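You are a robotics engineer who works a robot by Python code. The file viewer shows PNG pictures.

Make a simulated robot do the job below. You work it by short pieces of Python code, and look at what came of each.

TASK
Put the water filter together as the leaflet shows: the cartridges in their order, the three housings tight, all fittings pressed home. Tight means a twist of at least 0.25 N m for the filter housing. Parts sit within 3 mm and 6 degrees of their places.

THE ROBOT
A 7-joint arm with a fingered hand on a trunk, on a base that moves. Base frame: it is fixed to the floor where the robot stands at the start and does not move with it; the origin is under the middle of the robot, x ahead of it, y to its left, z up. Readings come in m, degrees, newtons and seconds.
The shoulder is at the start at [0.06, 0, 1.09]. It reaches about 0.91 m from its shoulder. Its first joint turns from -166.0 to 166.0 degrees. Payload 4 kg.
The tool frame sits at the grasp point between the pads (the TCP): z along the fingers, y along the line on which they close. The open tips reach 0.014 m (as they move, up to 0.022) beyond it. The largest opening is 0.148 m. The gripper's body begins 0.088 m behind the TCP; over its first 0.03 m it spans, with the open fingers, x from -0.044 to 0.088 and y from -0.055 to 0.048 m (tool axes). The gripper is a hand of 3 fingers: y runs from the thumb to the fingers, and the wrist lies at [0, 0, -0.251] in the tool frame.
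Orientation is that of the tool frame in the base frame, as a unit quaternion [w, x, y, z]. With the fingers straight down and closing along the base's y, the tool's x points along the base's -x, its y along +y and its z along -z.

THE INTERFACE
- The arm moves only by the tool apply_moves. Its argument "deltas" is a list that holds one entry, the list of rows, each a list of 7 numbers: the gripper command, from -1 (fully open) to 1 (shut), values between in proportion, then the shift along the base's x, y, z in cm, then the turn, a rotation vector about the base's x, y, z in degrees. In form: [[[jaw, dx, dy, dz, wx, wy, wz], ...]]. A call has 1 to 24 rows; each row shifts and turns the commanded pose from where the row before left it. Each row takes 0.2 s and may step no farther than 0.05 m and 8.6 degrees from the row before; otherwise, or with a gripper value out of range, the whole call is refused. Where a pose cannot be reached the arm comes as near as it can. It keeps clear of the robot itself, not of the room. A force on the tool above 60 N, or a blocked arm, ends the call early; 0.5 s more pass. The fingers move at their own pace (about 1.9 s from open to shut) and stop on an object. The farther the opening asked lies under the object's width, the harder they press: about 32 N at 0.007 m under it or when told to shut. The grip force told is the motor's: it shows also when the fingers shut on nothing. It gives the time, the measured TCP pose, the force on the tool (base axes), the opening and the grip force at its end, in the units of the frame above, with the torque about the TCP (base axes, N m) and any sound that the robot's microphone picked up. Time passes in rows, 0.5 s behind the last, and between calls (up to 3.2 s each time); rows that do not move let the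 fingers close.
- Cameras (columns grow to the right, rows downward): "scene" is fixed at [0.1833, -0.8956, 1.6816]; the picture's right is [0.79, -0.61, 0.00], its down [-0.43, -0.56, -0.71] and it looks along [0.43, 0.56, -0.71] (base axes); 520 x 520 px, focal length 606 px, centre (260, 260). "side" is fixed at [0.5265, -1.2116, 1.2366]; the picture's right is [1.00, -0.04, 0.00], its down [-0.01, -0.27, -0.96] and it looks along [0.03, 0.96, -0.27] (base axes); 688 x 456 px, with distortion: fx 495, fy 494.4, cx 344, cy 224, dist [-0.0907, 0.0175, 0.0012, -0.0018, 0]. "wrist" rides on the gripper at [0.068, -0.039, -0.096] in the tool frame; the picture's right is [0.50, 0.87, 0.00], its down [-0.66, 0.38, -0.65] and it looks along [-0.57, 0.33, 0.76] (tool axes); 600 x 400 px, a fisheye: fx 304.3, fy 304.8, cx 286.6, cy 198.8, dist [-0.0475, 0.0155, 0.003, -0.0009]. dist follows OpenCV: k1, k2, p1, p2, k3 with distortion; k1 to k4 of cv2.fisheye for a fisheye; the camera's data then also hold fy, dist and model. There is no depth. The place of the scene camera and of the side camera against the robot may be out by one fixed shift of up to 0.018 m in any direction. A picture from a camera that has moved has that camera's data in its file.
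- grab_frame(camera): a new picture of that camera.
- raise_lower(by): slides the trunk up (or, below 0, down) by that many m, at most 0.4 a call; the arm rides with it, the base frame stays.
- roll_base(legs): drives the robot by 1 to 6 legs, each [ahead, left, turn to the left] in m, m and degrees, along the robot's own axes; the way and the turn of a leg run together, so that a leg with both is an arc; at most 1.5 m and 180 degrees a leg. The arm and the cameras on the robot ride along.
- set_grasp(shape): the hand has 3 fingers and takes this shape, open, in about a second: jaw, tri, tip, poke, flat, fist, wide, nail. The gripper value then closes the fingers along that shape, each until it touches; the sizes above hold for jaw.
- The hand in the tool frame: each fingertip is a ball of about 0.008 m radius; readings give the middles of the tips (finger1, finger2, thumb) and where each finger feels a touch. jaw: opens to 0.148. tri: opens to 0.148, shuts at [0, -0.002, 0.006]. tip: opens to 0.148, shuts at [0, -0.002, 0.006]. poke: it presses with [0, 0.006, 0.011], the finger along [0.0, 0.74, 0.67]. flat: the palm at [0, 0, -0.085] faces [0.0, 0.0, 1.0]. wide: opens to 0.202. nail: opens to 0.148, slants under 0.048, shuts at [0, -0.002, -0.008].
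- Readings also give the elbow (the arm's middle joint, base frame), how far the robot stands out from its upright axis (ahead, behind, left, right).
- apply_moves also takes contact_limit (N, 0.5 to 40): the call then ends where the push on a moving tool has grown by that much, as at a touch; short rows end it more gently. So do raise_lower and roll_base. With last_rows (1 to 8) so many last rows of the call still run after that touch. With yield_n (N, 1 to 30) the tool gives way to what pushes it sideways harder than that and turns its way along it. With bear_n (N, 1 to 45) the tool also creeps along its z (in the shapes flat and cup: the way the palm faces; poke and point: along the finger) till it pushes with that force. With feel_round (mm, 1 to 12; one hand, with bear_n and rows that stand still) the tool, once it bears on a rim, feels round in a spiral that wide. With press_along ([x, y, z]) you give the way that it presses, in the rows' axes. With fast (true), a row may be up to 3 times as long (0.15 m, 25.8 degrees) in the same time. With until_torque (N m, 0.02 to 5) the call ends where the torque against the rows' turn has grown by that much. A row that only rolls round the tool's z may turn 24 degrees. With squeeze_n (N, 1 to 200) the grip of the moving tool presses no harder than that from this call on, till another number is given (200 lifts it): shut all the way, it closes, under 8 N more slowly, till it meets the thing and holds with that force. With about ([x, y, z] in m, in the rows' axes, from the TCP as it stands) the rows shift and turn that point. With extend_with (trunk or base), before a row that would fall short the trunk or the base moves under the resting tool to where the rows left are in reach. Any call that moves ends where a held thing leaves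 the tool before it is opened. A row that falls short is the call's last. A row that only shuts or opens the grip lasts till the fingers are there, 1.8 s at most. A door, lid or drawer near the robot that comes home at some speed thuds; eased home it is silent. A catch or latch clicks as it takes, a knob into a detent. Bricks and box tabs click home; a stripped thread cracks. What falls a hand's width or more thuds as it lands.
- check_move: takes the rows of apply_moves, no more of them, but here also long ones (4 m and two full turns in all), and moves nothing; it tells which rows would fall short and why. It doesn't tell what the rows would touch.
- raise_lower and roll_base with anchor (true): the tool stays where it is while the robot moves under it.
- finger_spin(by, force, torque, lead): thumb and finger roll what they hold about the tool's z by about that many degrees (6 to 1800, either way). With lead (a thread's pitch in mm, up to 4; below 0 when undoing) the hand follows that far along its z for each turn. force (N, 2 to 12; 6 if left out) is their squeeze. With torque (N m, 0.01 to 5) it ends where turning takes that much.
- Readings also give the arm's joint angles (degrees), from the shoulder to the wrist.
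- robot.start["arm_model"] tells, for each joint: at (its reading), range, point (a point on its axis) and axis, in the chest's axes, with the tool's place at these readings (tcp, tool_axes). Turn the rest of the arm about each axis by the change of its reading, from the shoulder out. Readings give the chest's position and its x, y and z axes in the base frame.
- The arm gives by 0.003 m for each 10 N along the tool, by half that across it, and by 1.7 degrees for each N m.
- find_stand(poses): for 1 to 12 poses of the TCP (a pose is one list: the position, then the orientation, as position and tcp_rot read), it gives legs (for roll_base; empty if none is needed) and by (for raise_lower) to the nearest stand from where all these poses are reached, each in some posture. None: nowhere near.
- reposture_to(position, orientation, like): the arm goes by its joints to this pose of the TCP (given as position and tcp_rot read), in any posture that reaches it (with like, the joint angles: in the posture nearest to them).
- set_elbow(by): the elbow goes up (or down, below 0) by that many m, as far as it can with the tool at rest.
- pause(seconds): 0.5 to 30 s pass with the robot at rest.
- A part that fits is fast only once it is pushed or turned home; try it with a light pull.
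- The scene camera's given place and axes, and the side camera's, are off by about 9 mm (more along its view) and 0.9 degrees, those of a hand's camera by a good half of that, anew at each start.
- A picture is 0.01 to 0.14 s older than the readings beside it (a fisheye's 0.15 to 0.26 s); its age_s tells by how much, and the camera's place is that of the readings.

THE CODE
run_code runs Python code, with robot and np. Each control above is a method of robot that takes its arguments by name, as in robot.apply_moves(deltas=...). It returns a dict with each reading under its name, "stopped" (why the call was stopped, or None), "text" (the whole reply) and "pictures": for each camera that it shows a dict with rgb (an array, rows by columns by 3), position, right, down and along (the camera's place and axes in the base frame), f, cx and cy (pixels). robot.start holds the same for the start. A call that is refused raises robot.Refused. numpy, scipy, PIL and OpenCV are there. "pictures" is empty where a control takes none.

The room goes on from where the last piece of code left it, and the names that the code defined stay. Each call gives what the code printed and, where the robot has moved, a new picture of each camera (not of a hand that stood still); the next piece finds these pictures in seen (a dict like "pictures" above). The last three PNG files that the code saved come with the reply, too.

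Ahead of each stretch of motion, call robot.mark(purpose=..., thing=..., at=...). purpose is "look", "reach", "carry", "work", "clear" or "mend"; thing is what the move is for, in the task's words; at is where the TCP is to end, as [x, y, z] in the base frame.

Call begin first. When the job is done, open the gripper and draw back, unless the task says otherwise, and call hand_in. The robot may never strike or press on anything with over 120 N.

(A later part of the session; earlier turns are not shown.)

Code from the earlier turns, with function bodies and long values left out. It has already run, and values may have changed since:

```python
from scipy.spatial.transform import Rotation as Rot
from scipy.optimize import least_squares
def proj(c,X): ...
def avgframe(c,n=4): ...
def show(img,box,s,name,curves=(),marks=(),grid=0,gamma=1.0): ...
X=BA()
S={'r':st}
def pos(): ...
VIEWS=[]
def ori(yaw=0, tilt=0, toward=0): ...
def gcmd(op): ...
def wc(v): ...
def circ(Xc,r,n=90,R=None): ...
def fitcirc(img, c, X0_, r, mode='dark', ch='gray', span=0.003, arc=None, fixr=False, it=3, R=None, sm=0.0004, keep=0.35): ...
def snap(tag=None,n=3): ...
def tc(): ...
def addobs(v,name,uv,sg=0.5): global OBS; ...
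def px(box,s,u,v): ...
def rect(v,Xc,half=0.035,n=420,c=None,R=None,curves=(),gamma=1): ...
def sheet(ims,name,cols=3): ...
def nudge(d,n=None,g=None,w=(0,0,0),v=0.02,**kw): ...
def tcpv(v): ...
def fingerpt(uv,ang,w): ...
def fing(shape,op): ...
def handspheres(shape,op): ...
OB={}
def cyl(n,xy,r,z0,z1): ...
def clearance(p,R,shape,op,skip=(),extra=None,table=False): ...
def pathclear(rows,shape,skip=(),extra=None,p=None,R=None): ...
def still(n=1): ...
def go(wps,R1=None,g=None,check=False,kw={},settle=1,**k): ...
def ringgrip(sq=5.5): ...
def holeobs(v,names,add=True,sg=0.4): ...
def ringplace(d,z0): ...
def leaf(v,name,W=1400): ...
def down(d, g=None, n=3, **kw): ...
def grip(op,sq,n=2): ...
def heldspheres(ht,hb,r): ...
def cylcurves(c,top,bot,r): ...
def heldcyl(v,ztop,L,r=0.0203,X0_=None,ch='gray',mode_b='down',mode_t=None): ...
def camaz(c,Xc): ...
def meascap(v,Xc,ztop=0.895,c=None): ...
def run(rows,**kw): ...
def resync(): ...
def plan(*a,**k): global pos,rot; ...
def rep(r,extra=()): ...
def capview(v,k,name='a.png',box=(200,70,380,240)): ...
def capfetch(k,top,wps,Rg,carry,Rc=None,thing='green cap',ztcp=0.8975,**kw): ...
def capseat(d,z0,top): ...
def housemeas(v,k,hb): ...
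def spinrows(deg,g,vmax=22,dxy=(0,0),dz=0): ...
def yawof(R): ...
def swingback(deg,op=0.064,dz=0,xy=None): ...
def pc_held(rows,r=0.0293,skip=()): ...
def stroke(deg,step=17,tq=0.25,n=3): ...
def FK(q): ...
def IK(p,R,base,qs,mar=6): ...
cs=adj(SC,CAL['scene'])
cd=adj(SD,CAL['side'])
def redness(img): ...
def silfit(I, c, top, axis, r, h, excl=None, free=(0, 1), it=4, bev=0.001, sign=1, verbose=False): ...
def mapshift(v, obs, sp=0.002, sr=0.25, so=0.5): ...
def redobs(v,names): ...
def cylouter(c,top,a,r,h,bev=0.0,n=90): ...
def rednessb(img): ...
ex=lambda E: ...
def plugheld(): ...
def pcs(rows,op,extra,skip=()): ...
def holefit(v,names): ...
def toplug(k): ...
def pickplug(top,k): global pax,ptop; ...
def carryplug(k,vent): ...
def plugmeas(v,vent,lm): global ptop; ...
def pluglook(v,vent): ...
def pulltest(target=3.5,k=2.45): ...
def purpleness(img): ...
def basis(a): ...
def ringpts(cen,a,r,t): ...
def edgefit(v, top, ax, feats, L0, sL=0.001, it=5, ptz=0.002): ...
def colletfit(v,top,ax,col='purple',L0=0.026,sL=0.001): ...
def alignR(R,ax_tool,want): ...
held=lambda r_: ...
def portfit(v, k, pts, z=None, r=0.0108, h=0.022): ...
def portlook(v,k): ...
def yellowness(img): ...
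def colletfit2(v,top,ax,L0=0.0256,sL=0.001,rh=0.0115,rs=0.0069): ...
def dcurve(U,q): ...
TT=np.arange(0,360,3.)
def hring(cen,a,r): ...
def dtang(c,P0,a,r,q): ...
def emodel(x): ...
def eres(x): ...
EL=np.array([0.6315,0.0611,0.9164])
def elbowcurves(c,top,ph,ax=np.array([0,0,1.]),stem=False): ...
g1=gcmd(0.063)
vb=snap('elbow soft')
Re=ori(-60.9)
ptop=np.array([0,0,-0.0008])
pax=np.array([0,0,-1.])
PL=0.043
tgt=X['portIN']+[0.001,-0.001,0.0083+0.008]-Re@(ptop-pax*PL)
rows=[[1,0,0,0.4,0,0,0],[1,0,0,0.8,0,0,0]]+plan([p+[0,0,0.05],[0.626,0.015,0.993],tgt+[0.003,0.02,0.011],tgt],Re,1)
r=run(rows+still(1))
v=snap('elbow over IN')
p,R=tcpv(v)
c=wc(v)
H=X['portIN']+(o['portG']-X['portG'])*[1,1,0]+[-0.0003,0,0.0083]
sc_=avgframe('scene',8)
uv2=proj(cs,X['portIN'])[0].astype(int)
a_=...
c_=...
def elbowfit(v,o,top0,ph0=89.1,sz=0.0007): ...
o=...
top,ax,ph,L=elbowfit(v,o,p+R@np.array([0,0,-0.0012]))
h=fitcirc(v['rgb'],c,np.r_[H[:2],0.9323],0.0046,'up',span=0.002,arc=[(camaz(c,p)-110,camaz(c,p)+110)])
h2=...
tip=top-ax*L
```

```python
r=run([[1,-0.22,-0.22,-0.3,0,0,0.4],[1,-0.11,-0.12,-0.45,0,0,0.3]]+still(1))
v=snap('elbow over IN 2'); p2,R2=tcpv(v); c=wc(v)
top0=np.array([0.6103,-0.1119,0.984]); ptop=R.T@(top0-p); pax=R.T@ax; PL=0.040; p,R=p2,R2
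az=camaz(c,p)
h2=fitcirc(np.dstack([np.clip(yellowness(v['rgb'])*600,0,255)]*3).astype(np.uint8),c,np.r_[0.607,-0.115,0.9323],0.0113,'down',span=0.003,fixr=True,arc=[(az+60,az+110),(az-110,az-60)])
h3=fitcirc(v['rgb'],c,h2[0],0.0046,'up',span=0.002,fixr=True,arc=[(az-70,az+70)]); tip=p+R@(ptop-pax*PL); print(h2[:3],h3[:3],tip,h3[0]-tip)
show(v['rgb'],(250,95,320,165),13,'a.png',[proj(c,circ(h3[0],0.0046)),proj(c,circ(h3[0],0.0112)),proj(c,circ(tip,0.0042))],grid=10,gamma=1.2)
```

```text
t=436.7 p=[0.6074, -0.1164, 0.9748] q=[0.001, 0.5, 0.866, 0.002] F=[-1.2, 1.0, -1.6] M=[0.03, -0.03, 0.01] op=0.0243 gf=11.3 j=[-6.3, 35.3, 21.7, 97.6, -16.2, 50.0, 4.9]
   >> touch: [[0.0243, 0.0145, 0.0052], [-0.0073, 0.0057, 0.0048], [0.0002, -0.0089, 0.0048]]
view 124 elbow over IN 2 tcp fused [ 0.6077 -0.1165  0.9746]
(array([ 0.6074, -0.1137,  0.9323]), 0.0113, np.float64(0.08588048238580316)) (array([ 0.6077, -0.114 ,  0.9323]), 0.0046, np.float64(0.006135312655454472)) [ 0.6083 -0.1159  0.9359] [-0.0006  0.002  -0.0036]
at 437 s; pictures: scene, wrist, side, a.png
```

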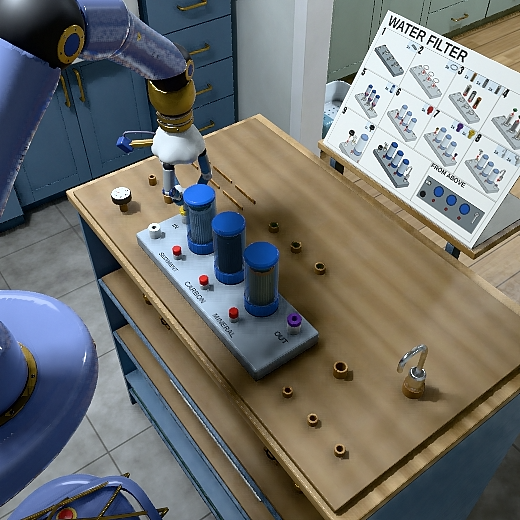

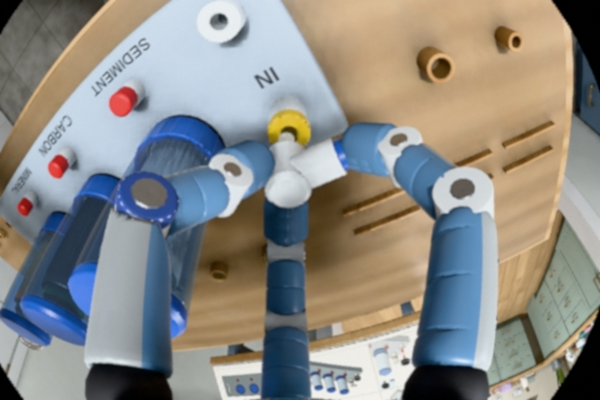

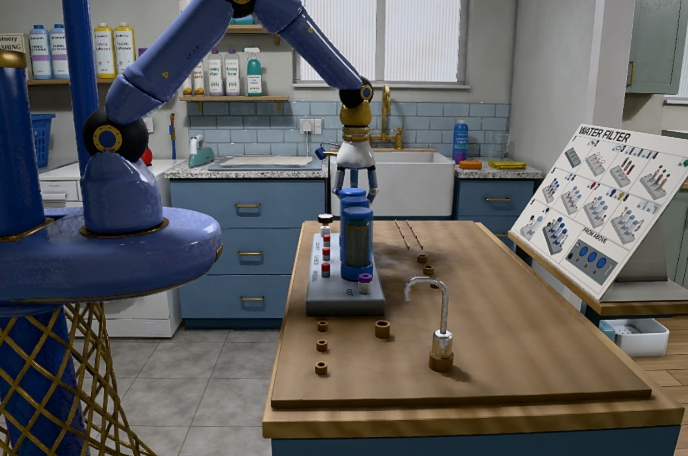

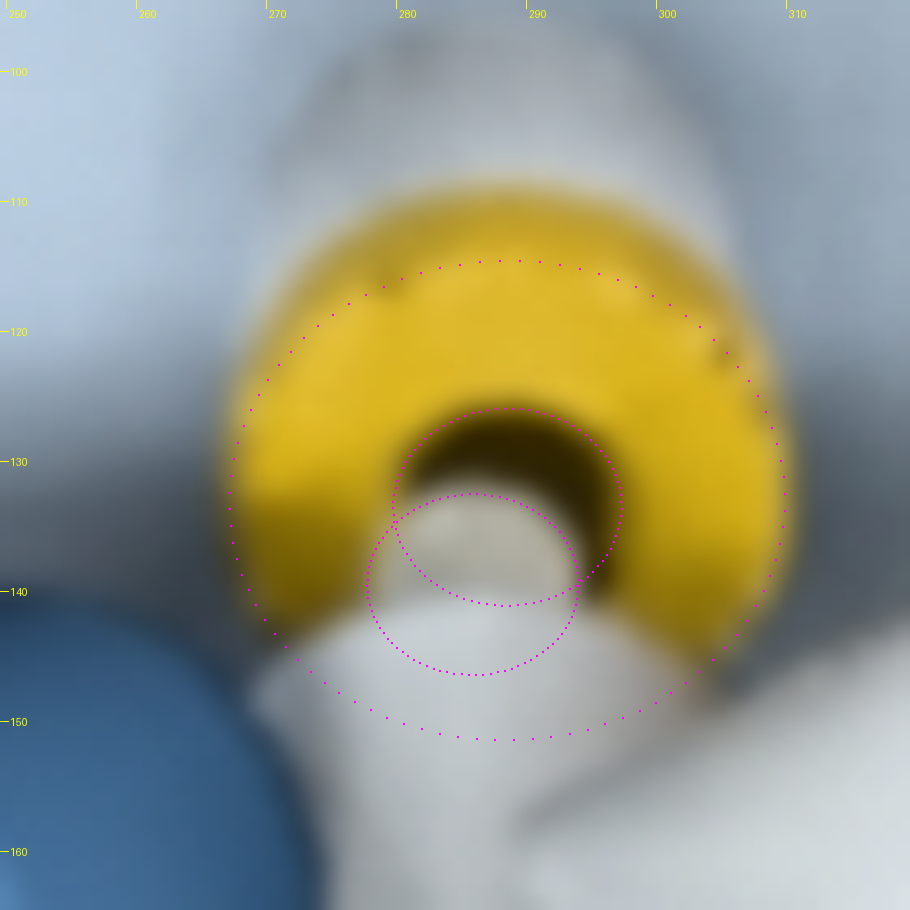

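```python
z0=p[2]
r=run([[1,-0.03,0.17,-0.1,0,0,0],[1,0,0,-0.15,0,0,0]]+[[1,0,0,-0.28,0,0,0]]*9,contact_limit=4)
v=snap('elbow touch'); p,R=tcpv(v); print('went down',z0-p[2], r['fingertips'])
sc_=avgframe('scene',8)
a_=show(v['rgb'],(245,100,360,215),8,None,grid=10,gamma=1.3)
c_=show(sc_['rgb'],(uv2[0]-22,uv2[1]-35,uv2[0]+18,uv2[1]+15),18,None,gamma=0.9,grid=10)
sheet([a_,c_],'a.png',2)
```

```text
t=439.2 p=[0.6074, -0.1149, 0.9542] q=[0.001, 0.501, 0.865, 0.001] F=[2.5, -2.1, -1.5] M=[-0.04, 0.0, -0.01] op=0.0238 gf=15.9 j=[-7.2, 37.3, 20.8, 98.0, -17.0, 47.6, 5.8]
   >> touch: [[0.0234, 0.0144, 0.0045], [-0.0081, 0.006, 0.0052], [-0.0002, -0.0082, 0.0049]]
   >> heard: snap
   >> stopped in row 10: the force on the tool changed by as much as was asked; the commanded pose now lies on the row's line, as far along as the tool got
view 125 elbow touch tcp fused [ 0.6085 -0.1152  0.9548]
went down 0.019760902992299823 [[0.0277, 0.0183, 0.0052], [-0.0122, 0.0079, 0.0045], [0.0001, -0.0127, 0.005]]
at 439 s; pictures: scene, wrist, side, a.png
```

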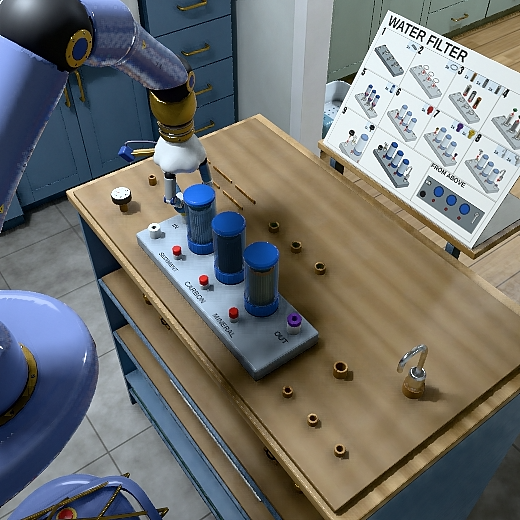

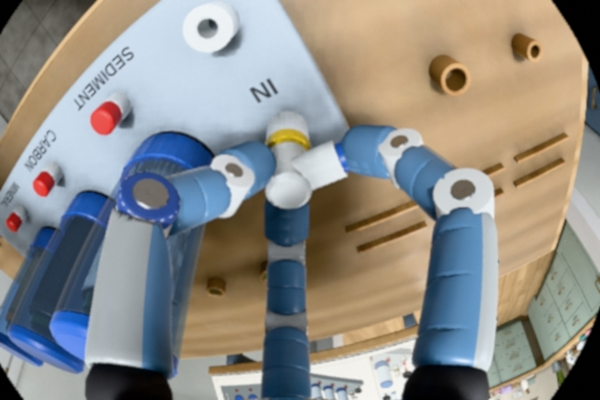

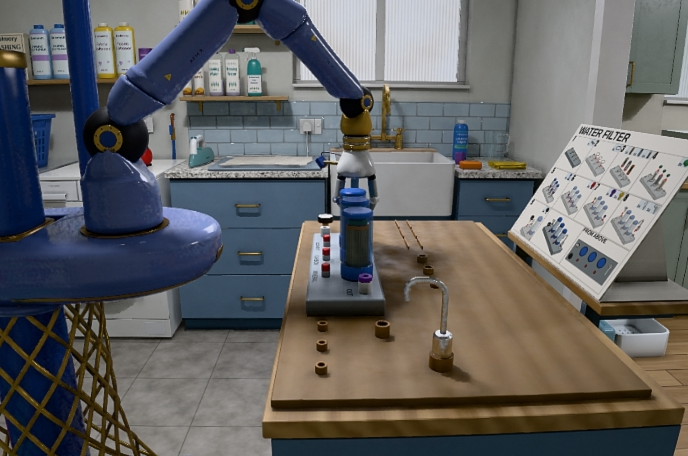

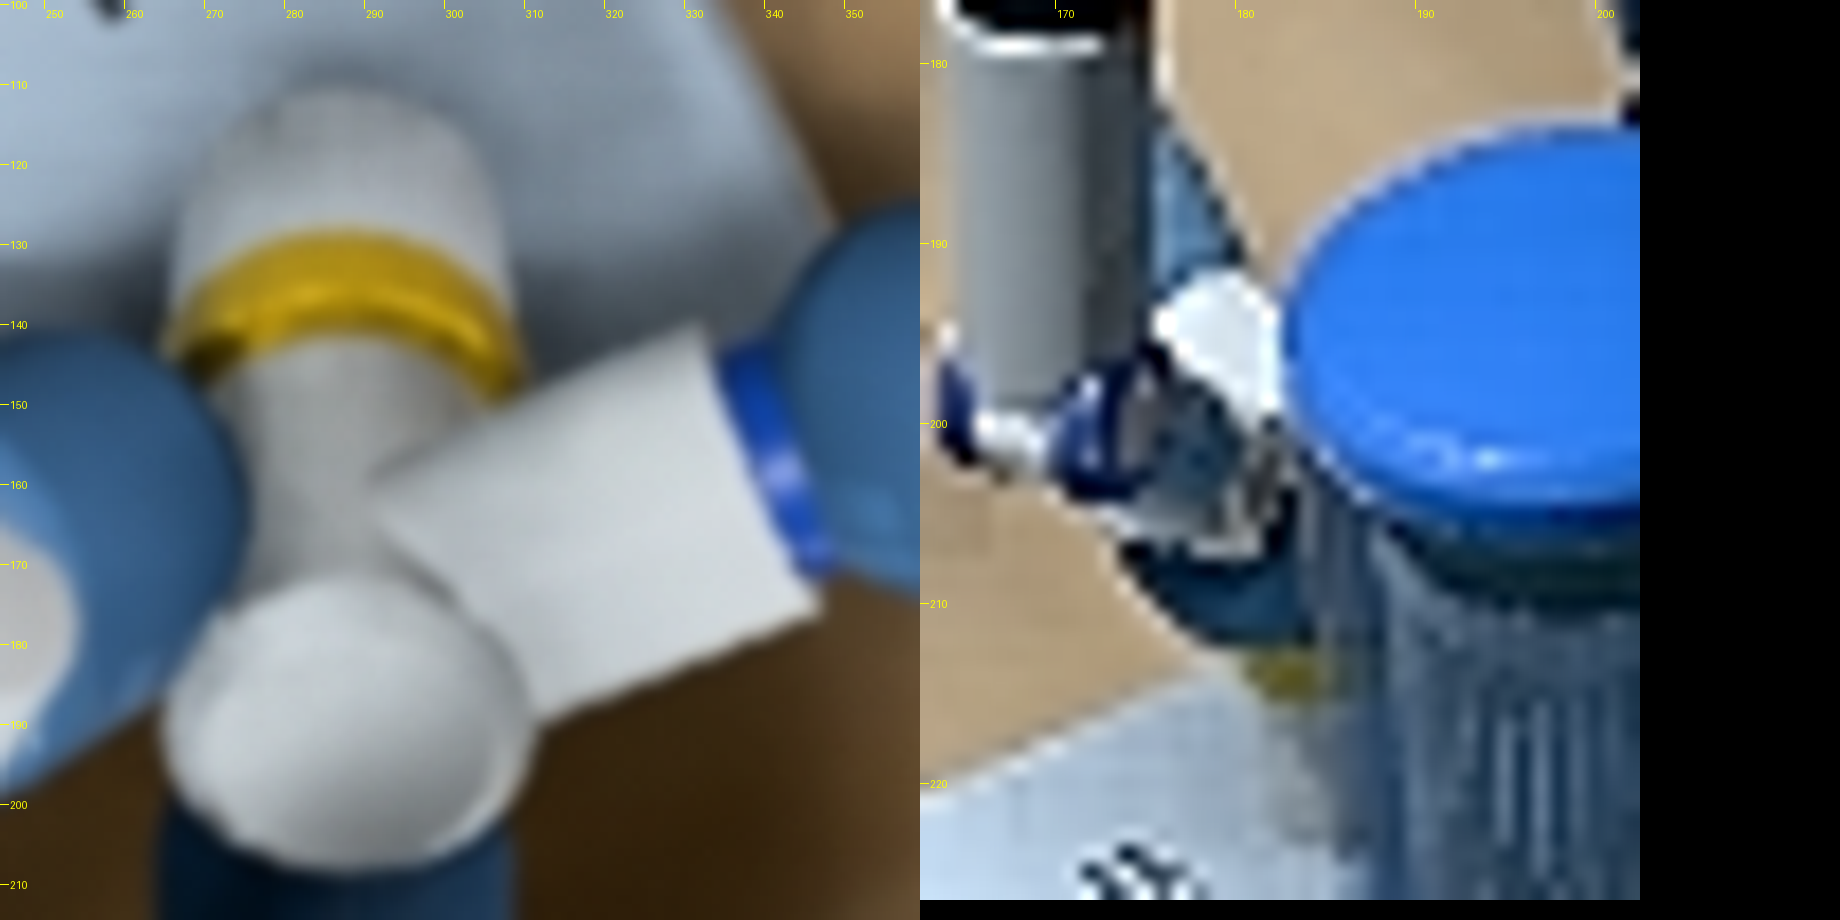

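```python
robot.mark(purpose='work',thing='inlet elbow',at=[0.6082,-0.1153,0.955])
r=run([[1,0.04,-0.03,0.05,0,0,0],[1,0,0,0.06,0,0,0]]+still(2)); print(r['fingertips'])
vb=snap('elbow pull')
sheet([show(vv['rgb'],(245,100,360,215),8,None,grid=10,gamma=1.3) for vv in(v,vb)],'a.png',2)
```

```text
t=440.1 p=[0.607, -0.1151, 0.9543] q=[0.001, 0.501, 0.865, 0.001] F=[3.6, 1.2, -2.9] M=[0.01, 0.01, -0.01] op=0.0238 gf=15.7 j=[-7.1, 37.2, 20.8, 98.2, -17.0, 47.5, 5.8]
   >> mean force: [3.48, 0.39, -3.48]
   >> touch: [[0.0227, 0.0158, 0.0047], [-0.0074, 0.006, 0.0047], [0.0003, -0.0082, 0.0041]]
[[0.0277, 0.0183, 0.0052], [-0.0122, 0.0079, 0.0045], [0.0001, -0.0127, 0.005]]
view 126 elbow pull tcp fused [ 0.608  -0.1154  0.9549]
at 440 s; pictures: scene, wrist, side, a.png
```

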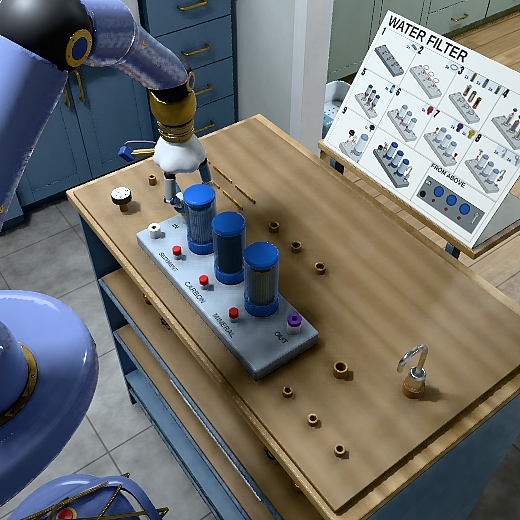

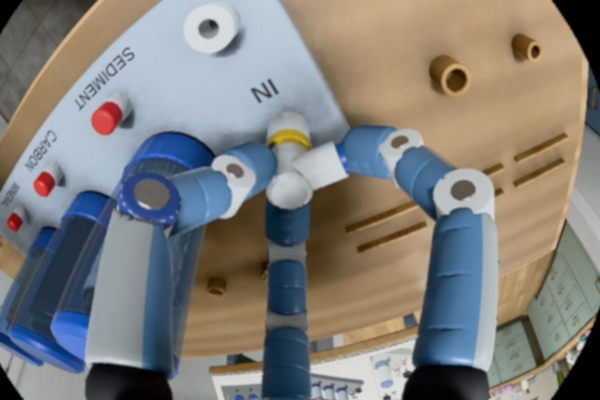

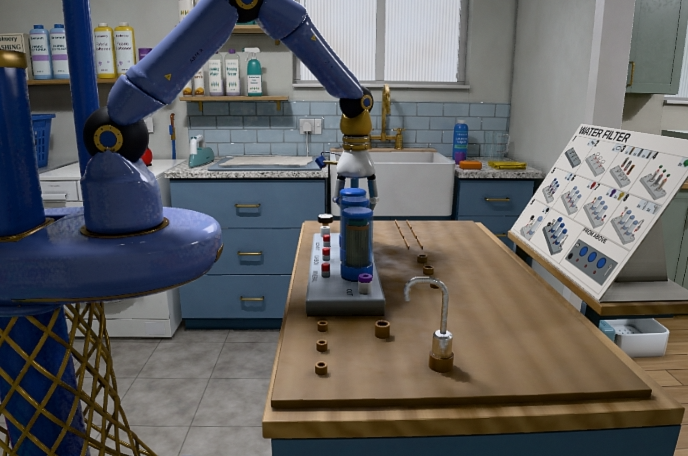

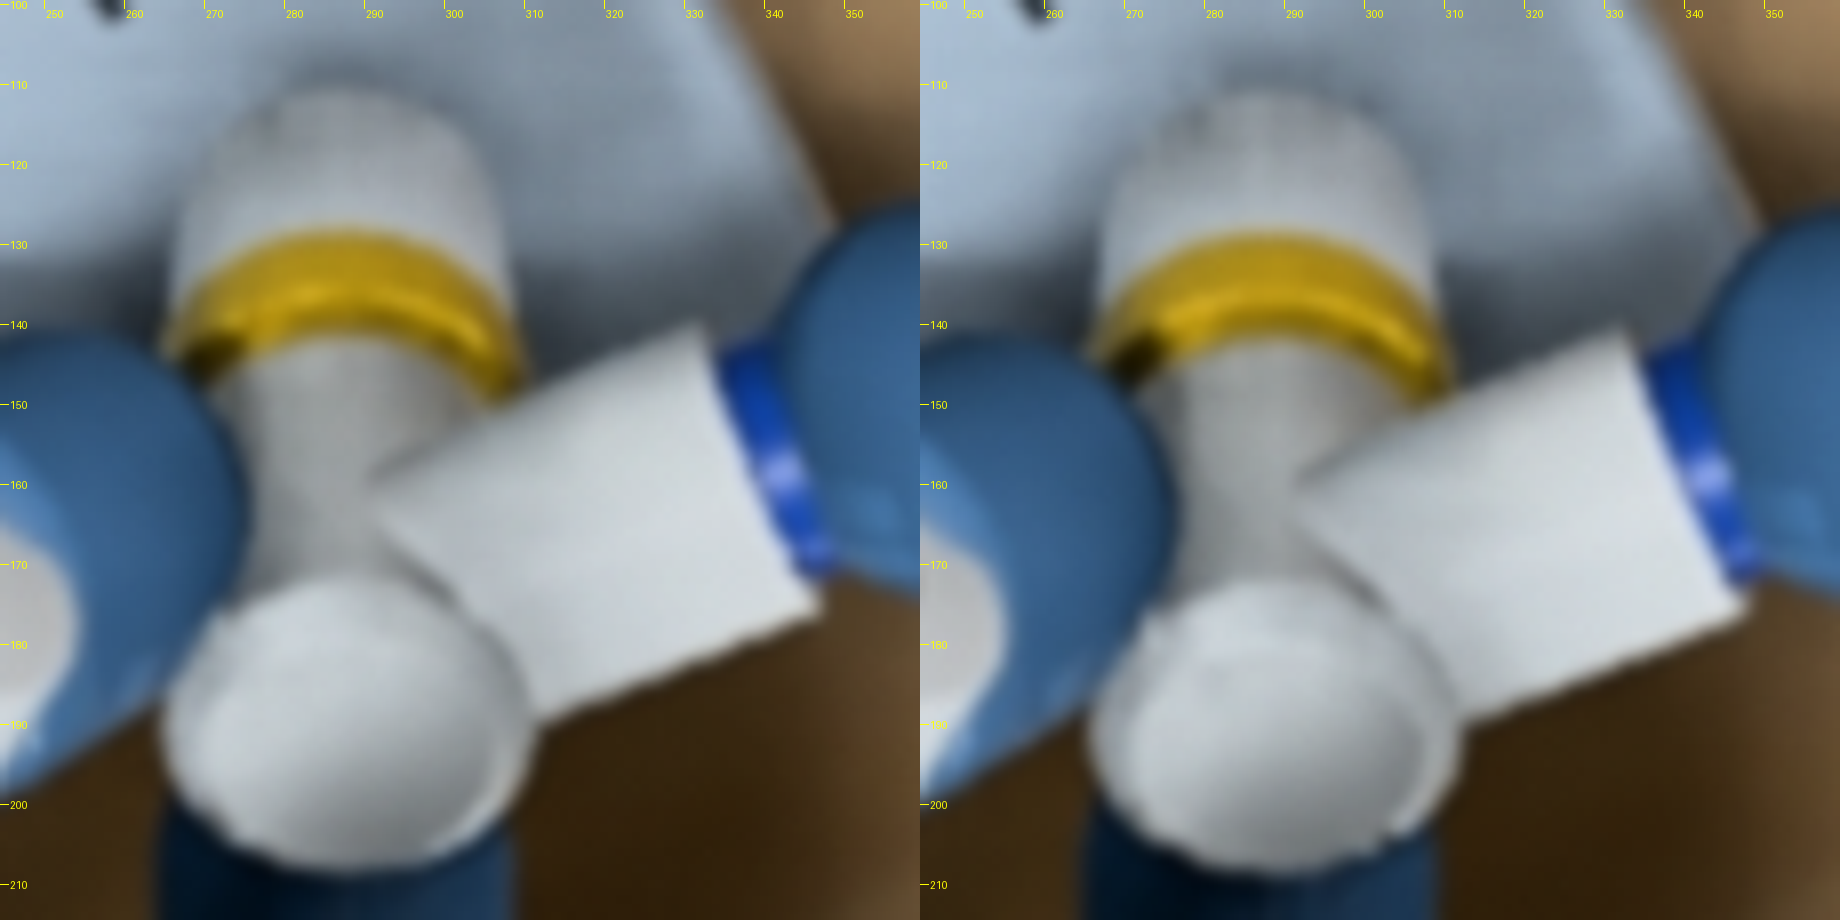

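```python
r=run([[1,0.08,0.005,0.03,0,0,0]]+still(2)); print(r['fingertips'])
vb=snap('elbow pull2')
sheet([show(vv['rgb'],(245,100,360,215),8,None,grid=10,gamma=1.3) for vv in(v,vb)],'a.png',2)
```

```text
t=440.8 p=[0.6073, -0.115, 0.9544] q=[0.001, 0.501, 0.865, 0.0] F=[1.2, -0.1, -4.1] M=[-0.03, -0.01, -0.03] op=0.0239 gf=16.0 j=[-7.1, 37.3, 20.8, 98.0, -17.0, 47.7, 5.7]
   >> mean force: [1.18, 0.16, -4.55]
   >> touch: [[0.0227, 0.0166, 0.0056], [-0.0062, 0.0061, 0.0052], [-0.0004, -0.0081, 0.0055]]
[[0.0277, 0.0183, 0.0052], [-0.0122, 0.0079, 0.0045], [0.0001, -0.0127, 0.005]]
view 127 elbow pull2 tcp fused [ 0.6084 -0.1154  0.9551]
at 441 s; pictures: scene, wrist, side, a.png
```

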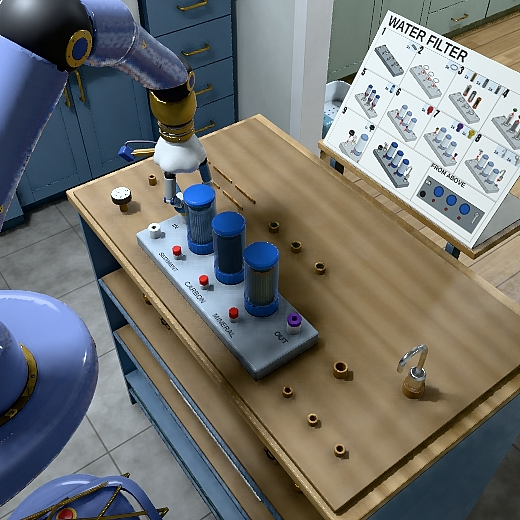

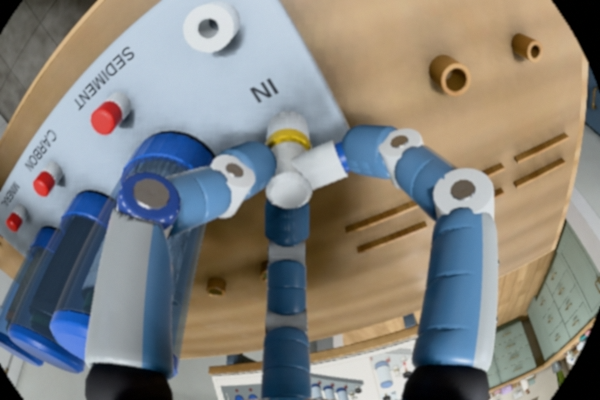

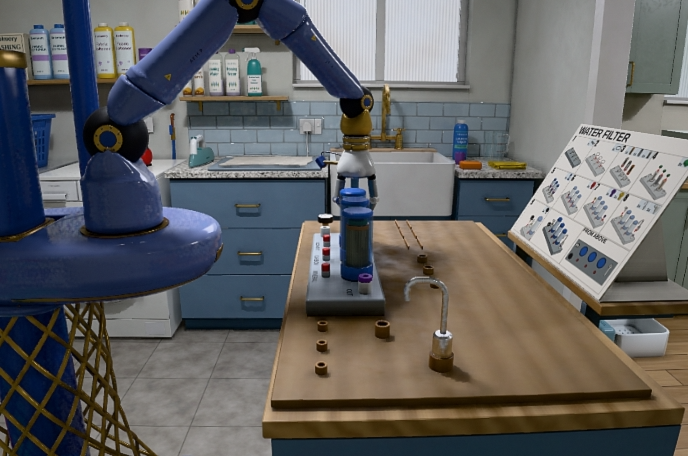

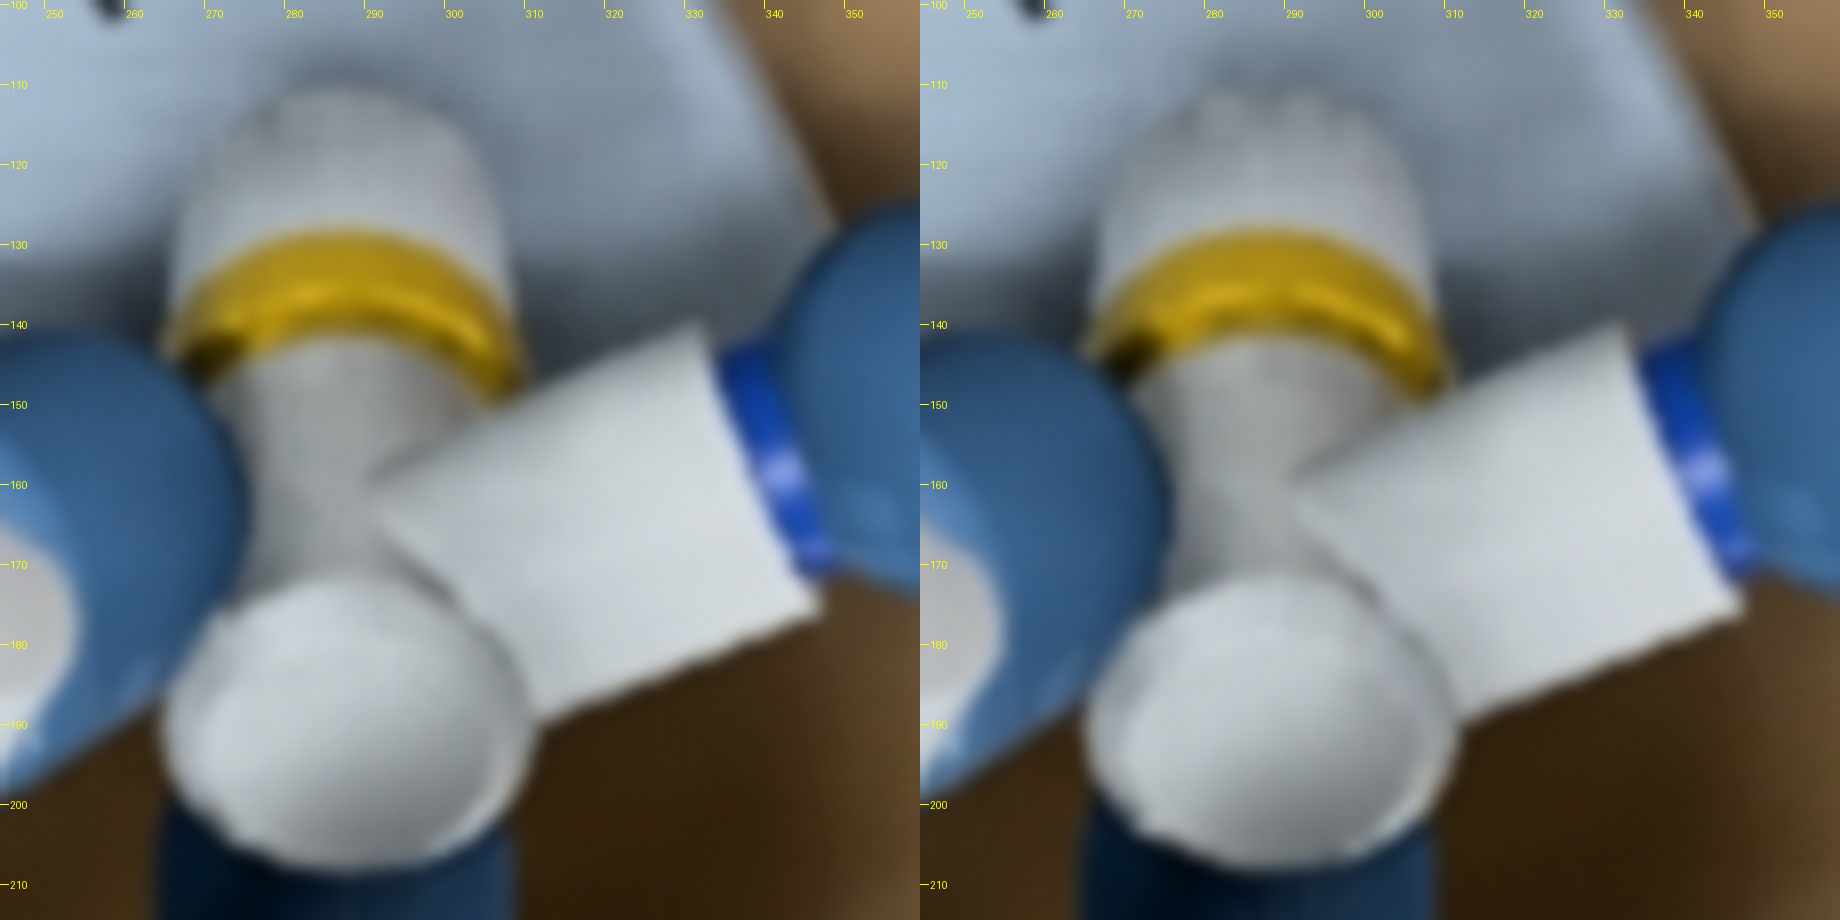

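```python
print({k:X[k] for k in X if 'tap' in k or 'spout' in k})
sd_=avgframe('side',12); sc_=avgframe('scene',12)
TP=np.array([0.689,-0.630,0.922])
def vmarks(c,xy,zs): return proj(c,np.array([[xy[0],xy[1],z] for z in zs]))
zs=np.arange(0.872,1.011,0.01)
a_=show(sd_['rgb'],(395,268,465,378),10,None,[proj(cd,circ(np.r_[TP[:2],z],0.014)) for z in(0.872,0.922)],marks=vmarks(cd,TP,zs),grid=10,gamma=0.7)
b_=show(sc_['rgb'],(388,335,440,405),15,None,[proj(cs,circ(np.r_[TP[:2],z],0.014)) for z in(0.872,0.922)],marks=vmarks(cs,TP,zs),grid=10,gamma=0.7)
sheet([a_,b_],'a.png',2)
ims=[]
for i in(74,77):
    vv=VIEWS[i]; c=wc(vv); ims.append(show(vv['rgb'],(315,240,405,400),7,None,[proj(c,circ(np.r_[TP[:2],z],0.014)) for z in(0.872,0.922)],marks=vmarks(c,TP,zs),grid=10,gamma=0.9))
sheet(ims,'b.png',2)
```

```text
{'tapbody': array([ 0.6875, -0.6302,  0.9214]), 'taptip': array([ 0.6376, -0.6292,  0.9703])}
at 441 s; pictures: a.png, b.png
```

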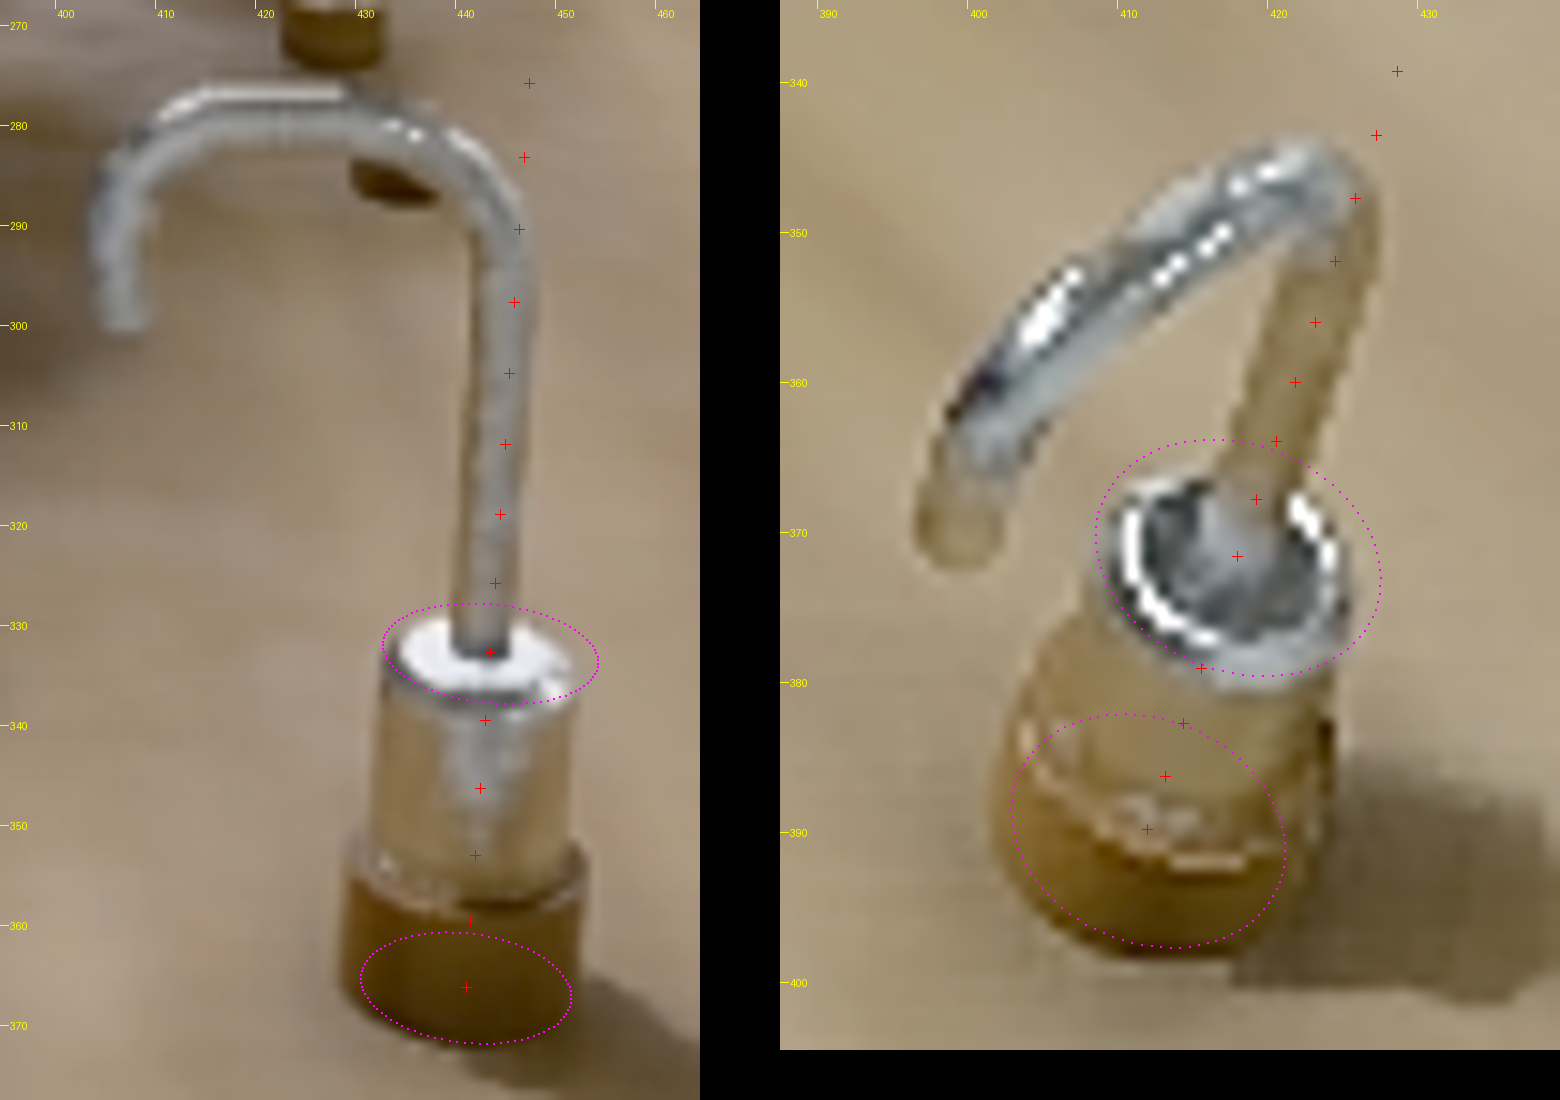

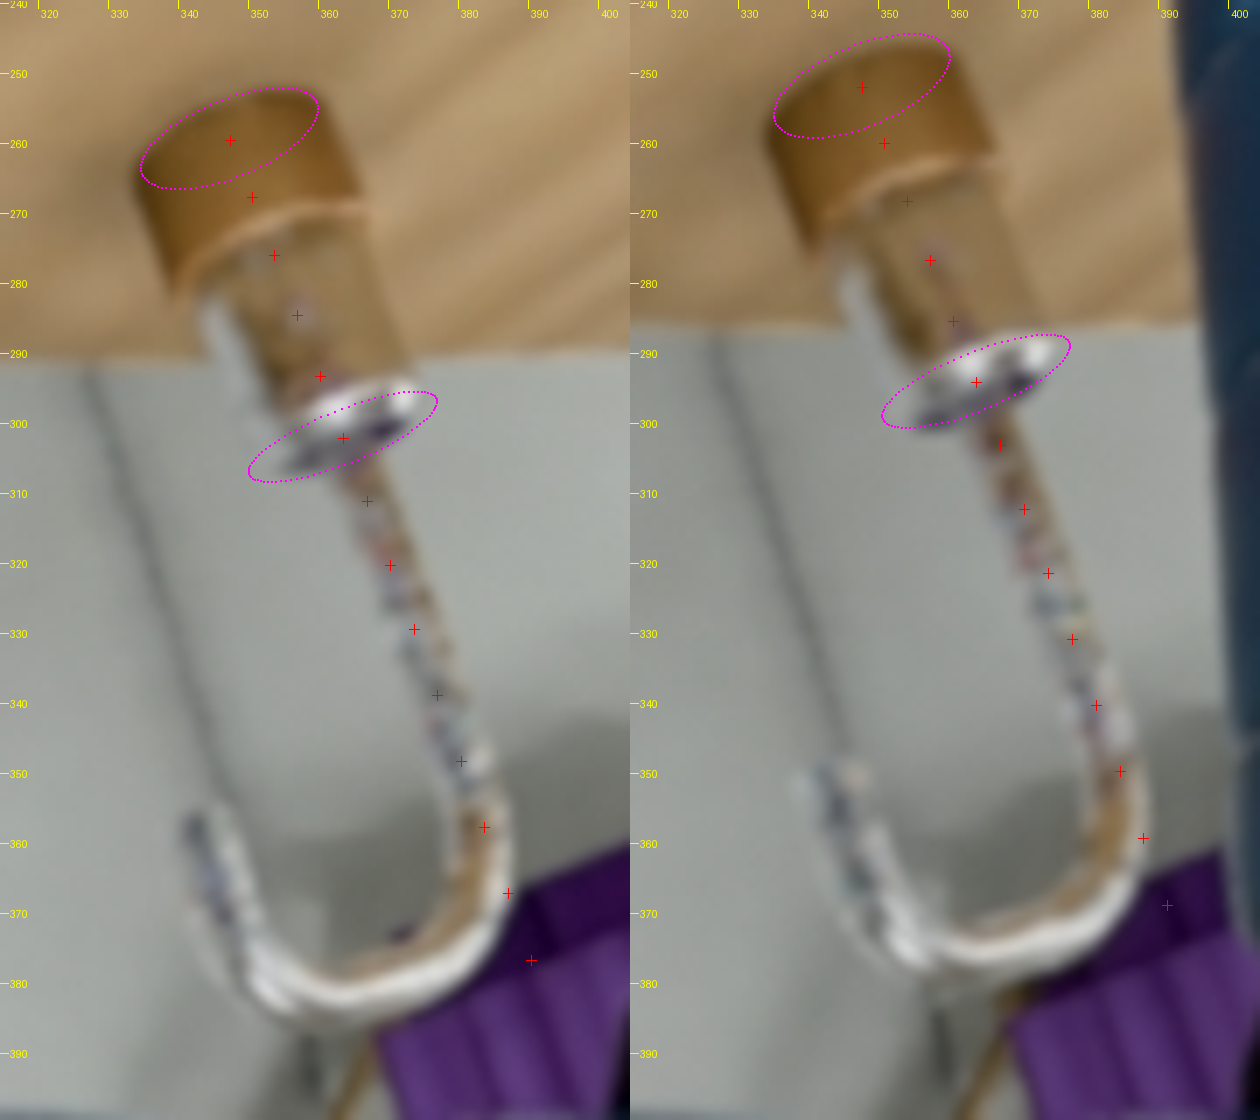

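```python
cyl('portIN',X['portIN'],0.011,0.902,0.956); cyl('nozzle',X['portIN']+[0,0.018,0],0.009,0.94,0.956)
for k in('tap','tapneck'): OB.pop(k,None)
TB=np.array([0.6877,-0.6305,0.9215])
def tapmodel(TB,ph=179.1):
    a=np.array([np.cos(np.radians(ph)),np.sin(np.radians(ph)),0]); z=np.array([0,0,1.])
    P=[(0,h) for h in np.arange(0,0.056,0.005)]+[(0.02-0.02*np.cos(t),0.055+0.02*np.sin(t)) for t in np.linspace(0.3,1.57,5)]+[(0.028,0.075),(0.036,0.075)]+[(0.036+0.014*np.sin(t),0.061+0.014*np.cos(t)) for t in np.linspace(0.4,1.57,4)]+[(0.05,0.055),(0.05,0.049)]
    return np.array([TB+a*u+z*h for u,h in P])
def settap(TB):
    for k in [k for k in OB if k.startswith('tap')]: OB.pop(k)
    cyl('tapbody',TB,0.013,TB[2]-0.03,TB[2])
    for i,q in enumerate(tapmodel(TB)): cyl(f'tap{i}',q,0.0042,q[2]-0.004,q[2]+0.004)
settap(TB)
robot.mark(purpose='clear',thing='inlet elbow',at=[0.61,-0.11,1.0])
g1=gcmd(0.063); r=run([[g1,0,0,-0.12,0,0,0],[g1,0,0,0,0,0,0]]); print(r['fingertips']); resync(); p=pos()
Rt=ori(-13); hov=np.r_[TB[:2],0.965]
rows=plan([p+[0.0,0.002,0.045],[0.625,-0.112,1.062],[0.65,-0.2,1.08],[0.682,-0.55,1.07],hov+[0,0,0.075],hov],Rt,gcmd(0.046),gspan=(0.25,0.6),rspan=(0.2,0.7))
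print(len(rows),pathclear(rows,'tip'),pathclear(rows,'tip',skip=('nozzle','portIN'))); print(robot.check_move(deltas=[rows])['text'])
print(clearance(np.r_[TB[:2],0.921],Rt,'tip',0.04,skip=('tapbody',)))
```

```text
t=441.7 p=[0.6074, -0.1146, 0.9556] q=[0.001, 0.501, 0.866, 0.002] F=[0.3, 0.8, 0.3] M=[-0.01, 0.02, 0.03] op=0.0322 gf=0.1 j=[-7.1, 37.3, 20.8, 97.9, -17.0, 47.7, 5.6]
[[0.0311, 0.0199, 0.0054], [-0.0151, 0.0087, 0.0045], [0.0005, -0.0181, 0.0054]]
19 (0.0024, 'nozzle', 'f12', 0) (0.0078, 'tap16', 'f12', 16)
every row is in reach
fingertips at the last pose, as now bent (base frame): [[0.651, -0.597, 0.96], [0.72, -0.62, 0.96], [0.679, -0.666, 0.96]]
[(0.0055, 'tap16', 'palm'), (0.0055, 'tap17', 'palm'), (0.0055, 'tap18', 'body')]
at 442 s; pictures: scene, wrist, side
```

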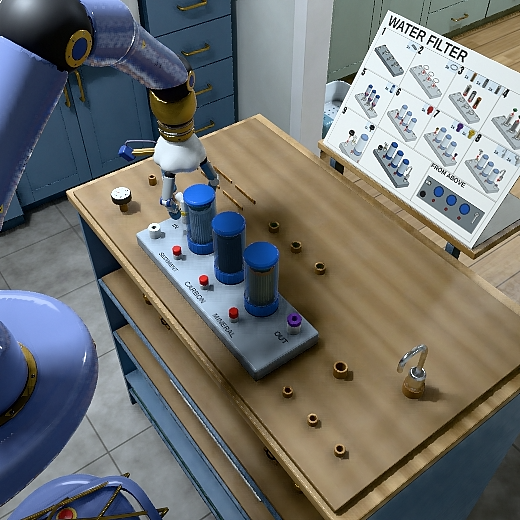

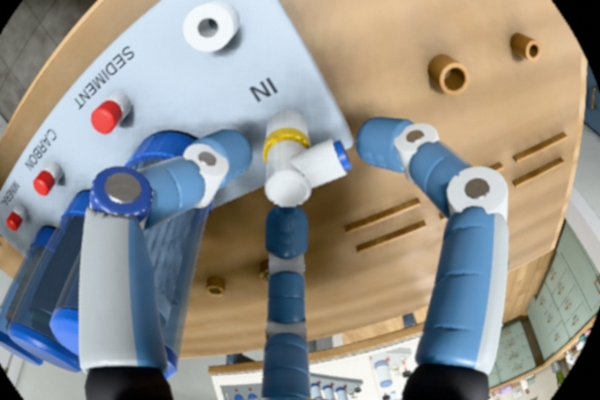

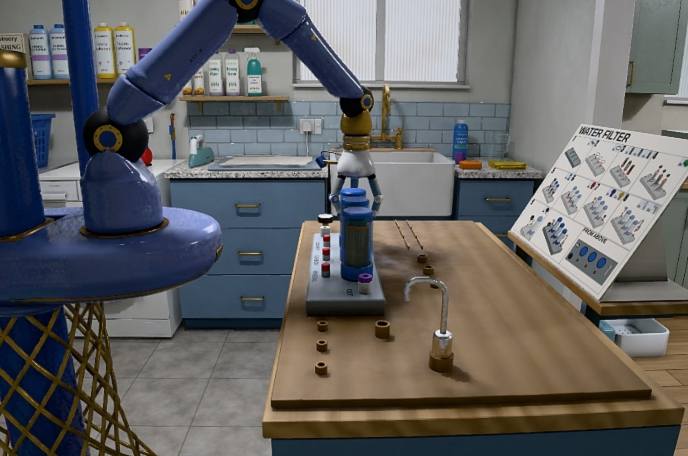

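```python
robot.mark(purpose='reach',thing='tap',at=[0.6877,-0.6305,0.921])
r=run(rows+[[rows[-1][0],0,0,0,0,0,0]])
v=snap('tap hover'); p,R=tcpv(v); c=wc(v); print(p,v['tips'])
sd_=avgframe('side',6)
def tapcurves(c,TB,ph=179.1): return [proj(c,circ(TB,0.013)),proj(c,circ(TB-[0,0,0.029],0.013)),proj(c,circ(np.r_[TB[:2],0.8725],0.016)),proj(c,tapmodel(TB,ph))]
a_=show(v['rgb'],(200,40,400,300),4,None,tapcurves(c,TB),grid=20)
b_=show(sd_['rgb'],(385,215,490,380),6,None,tapcurves(cd,TB),grid=20,gamma=0.7)
sheet([a_,b_],'a.png',2)
```

```text
t=446.3 p=[0.689, -0.6318, 0.9646] q=[0.001, 0.113, 0.994, 0.0] F=[-0.5, -0.3, 0.5] M=[0.02, -0.04, 0.05] op=0.0449 gf=0.0 j=[41.4, 60.8, 22.9, 50.8, -20.9, 71.6, -100.0]
view 128 tap hover tcp fused [ 0.6888 -0.6321  0.9652]
[ 0.6888 -0.6321  0.9652] [[ 0.027   0.015   0.0062]
 [-0.0269  0.0158  0.0057]
 [ 0.0007 -0.0306  0.0061]]
at 446 s; pictures: scene, wrist, side, a.png
```

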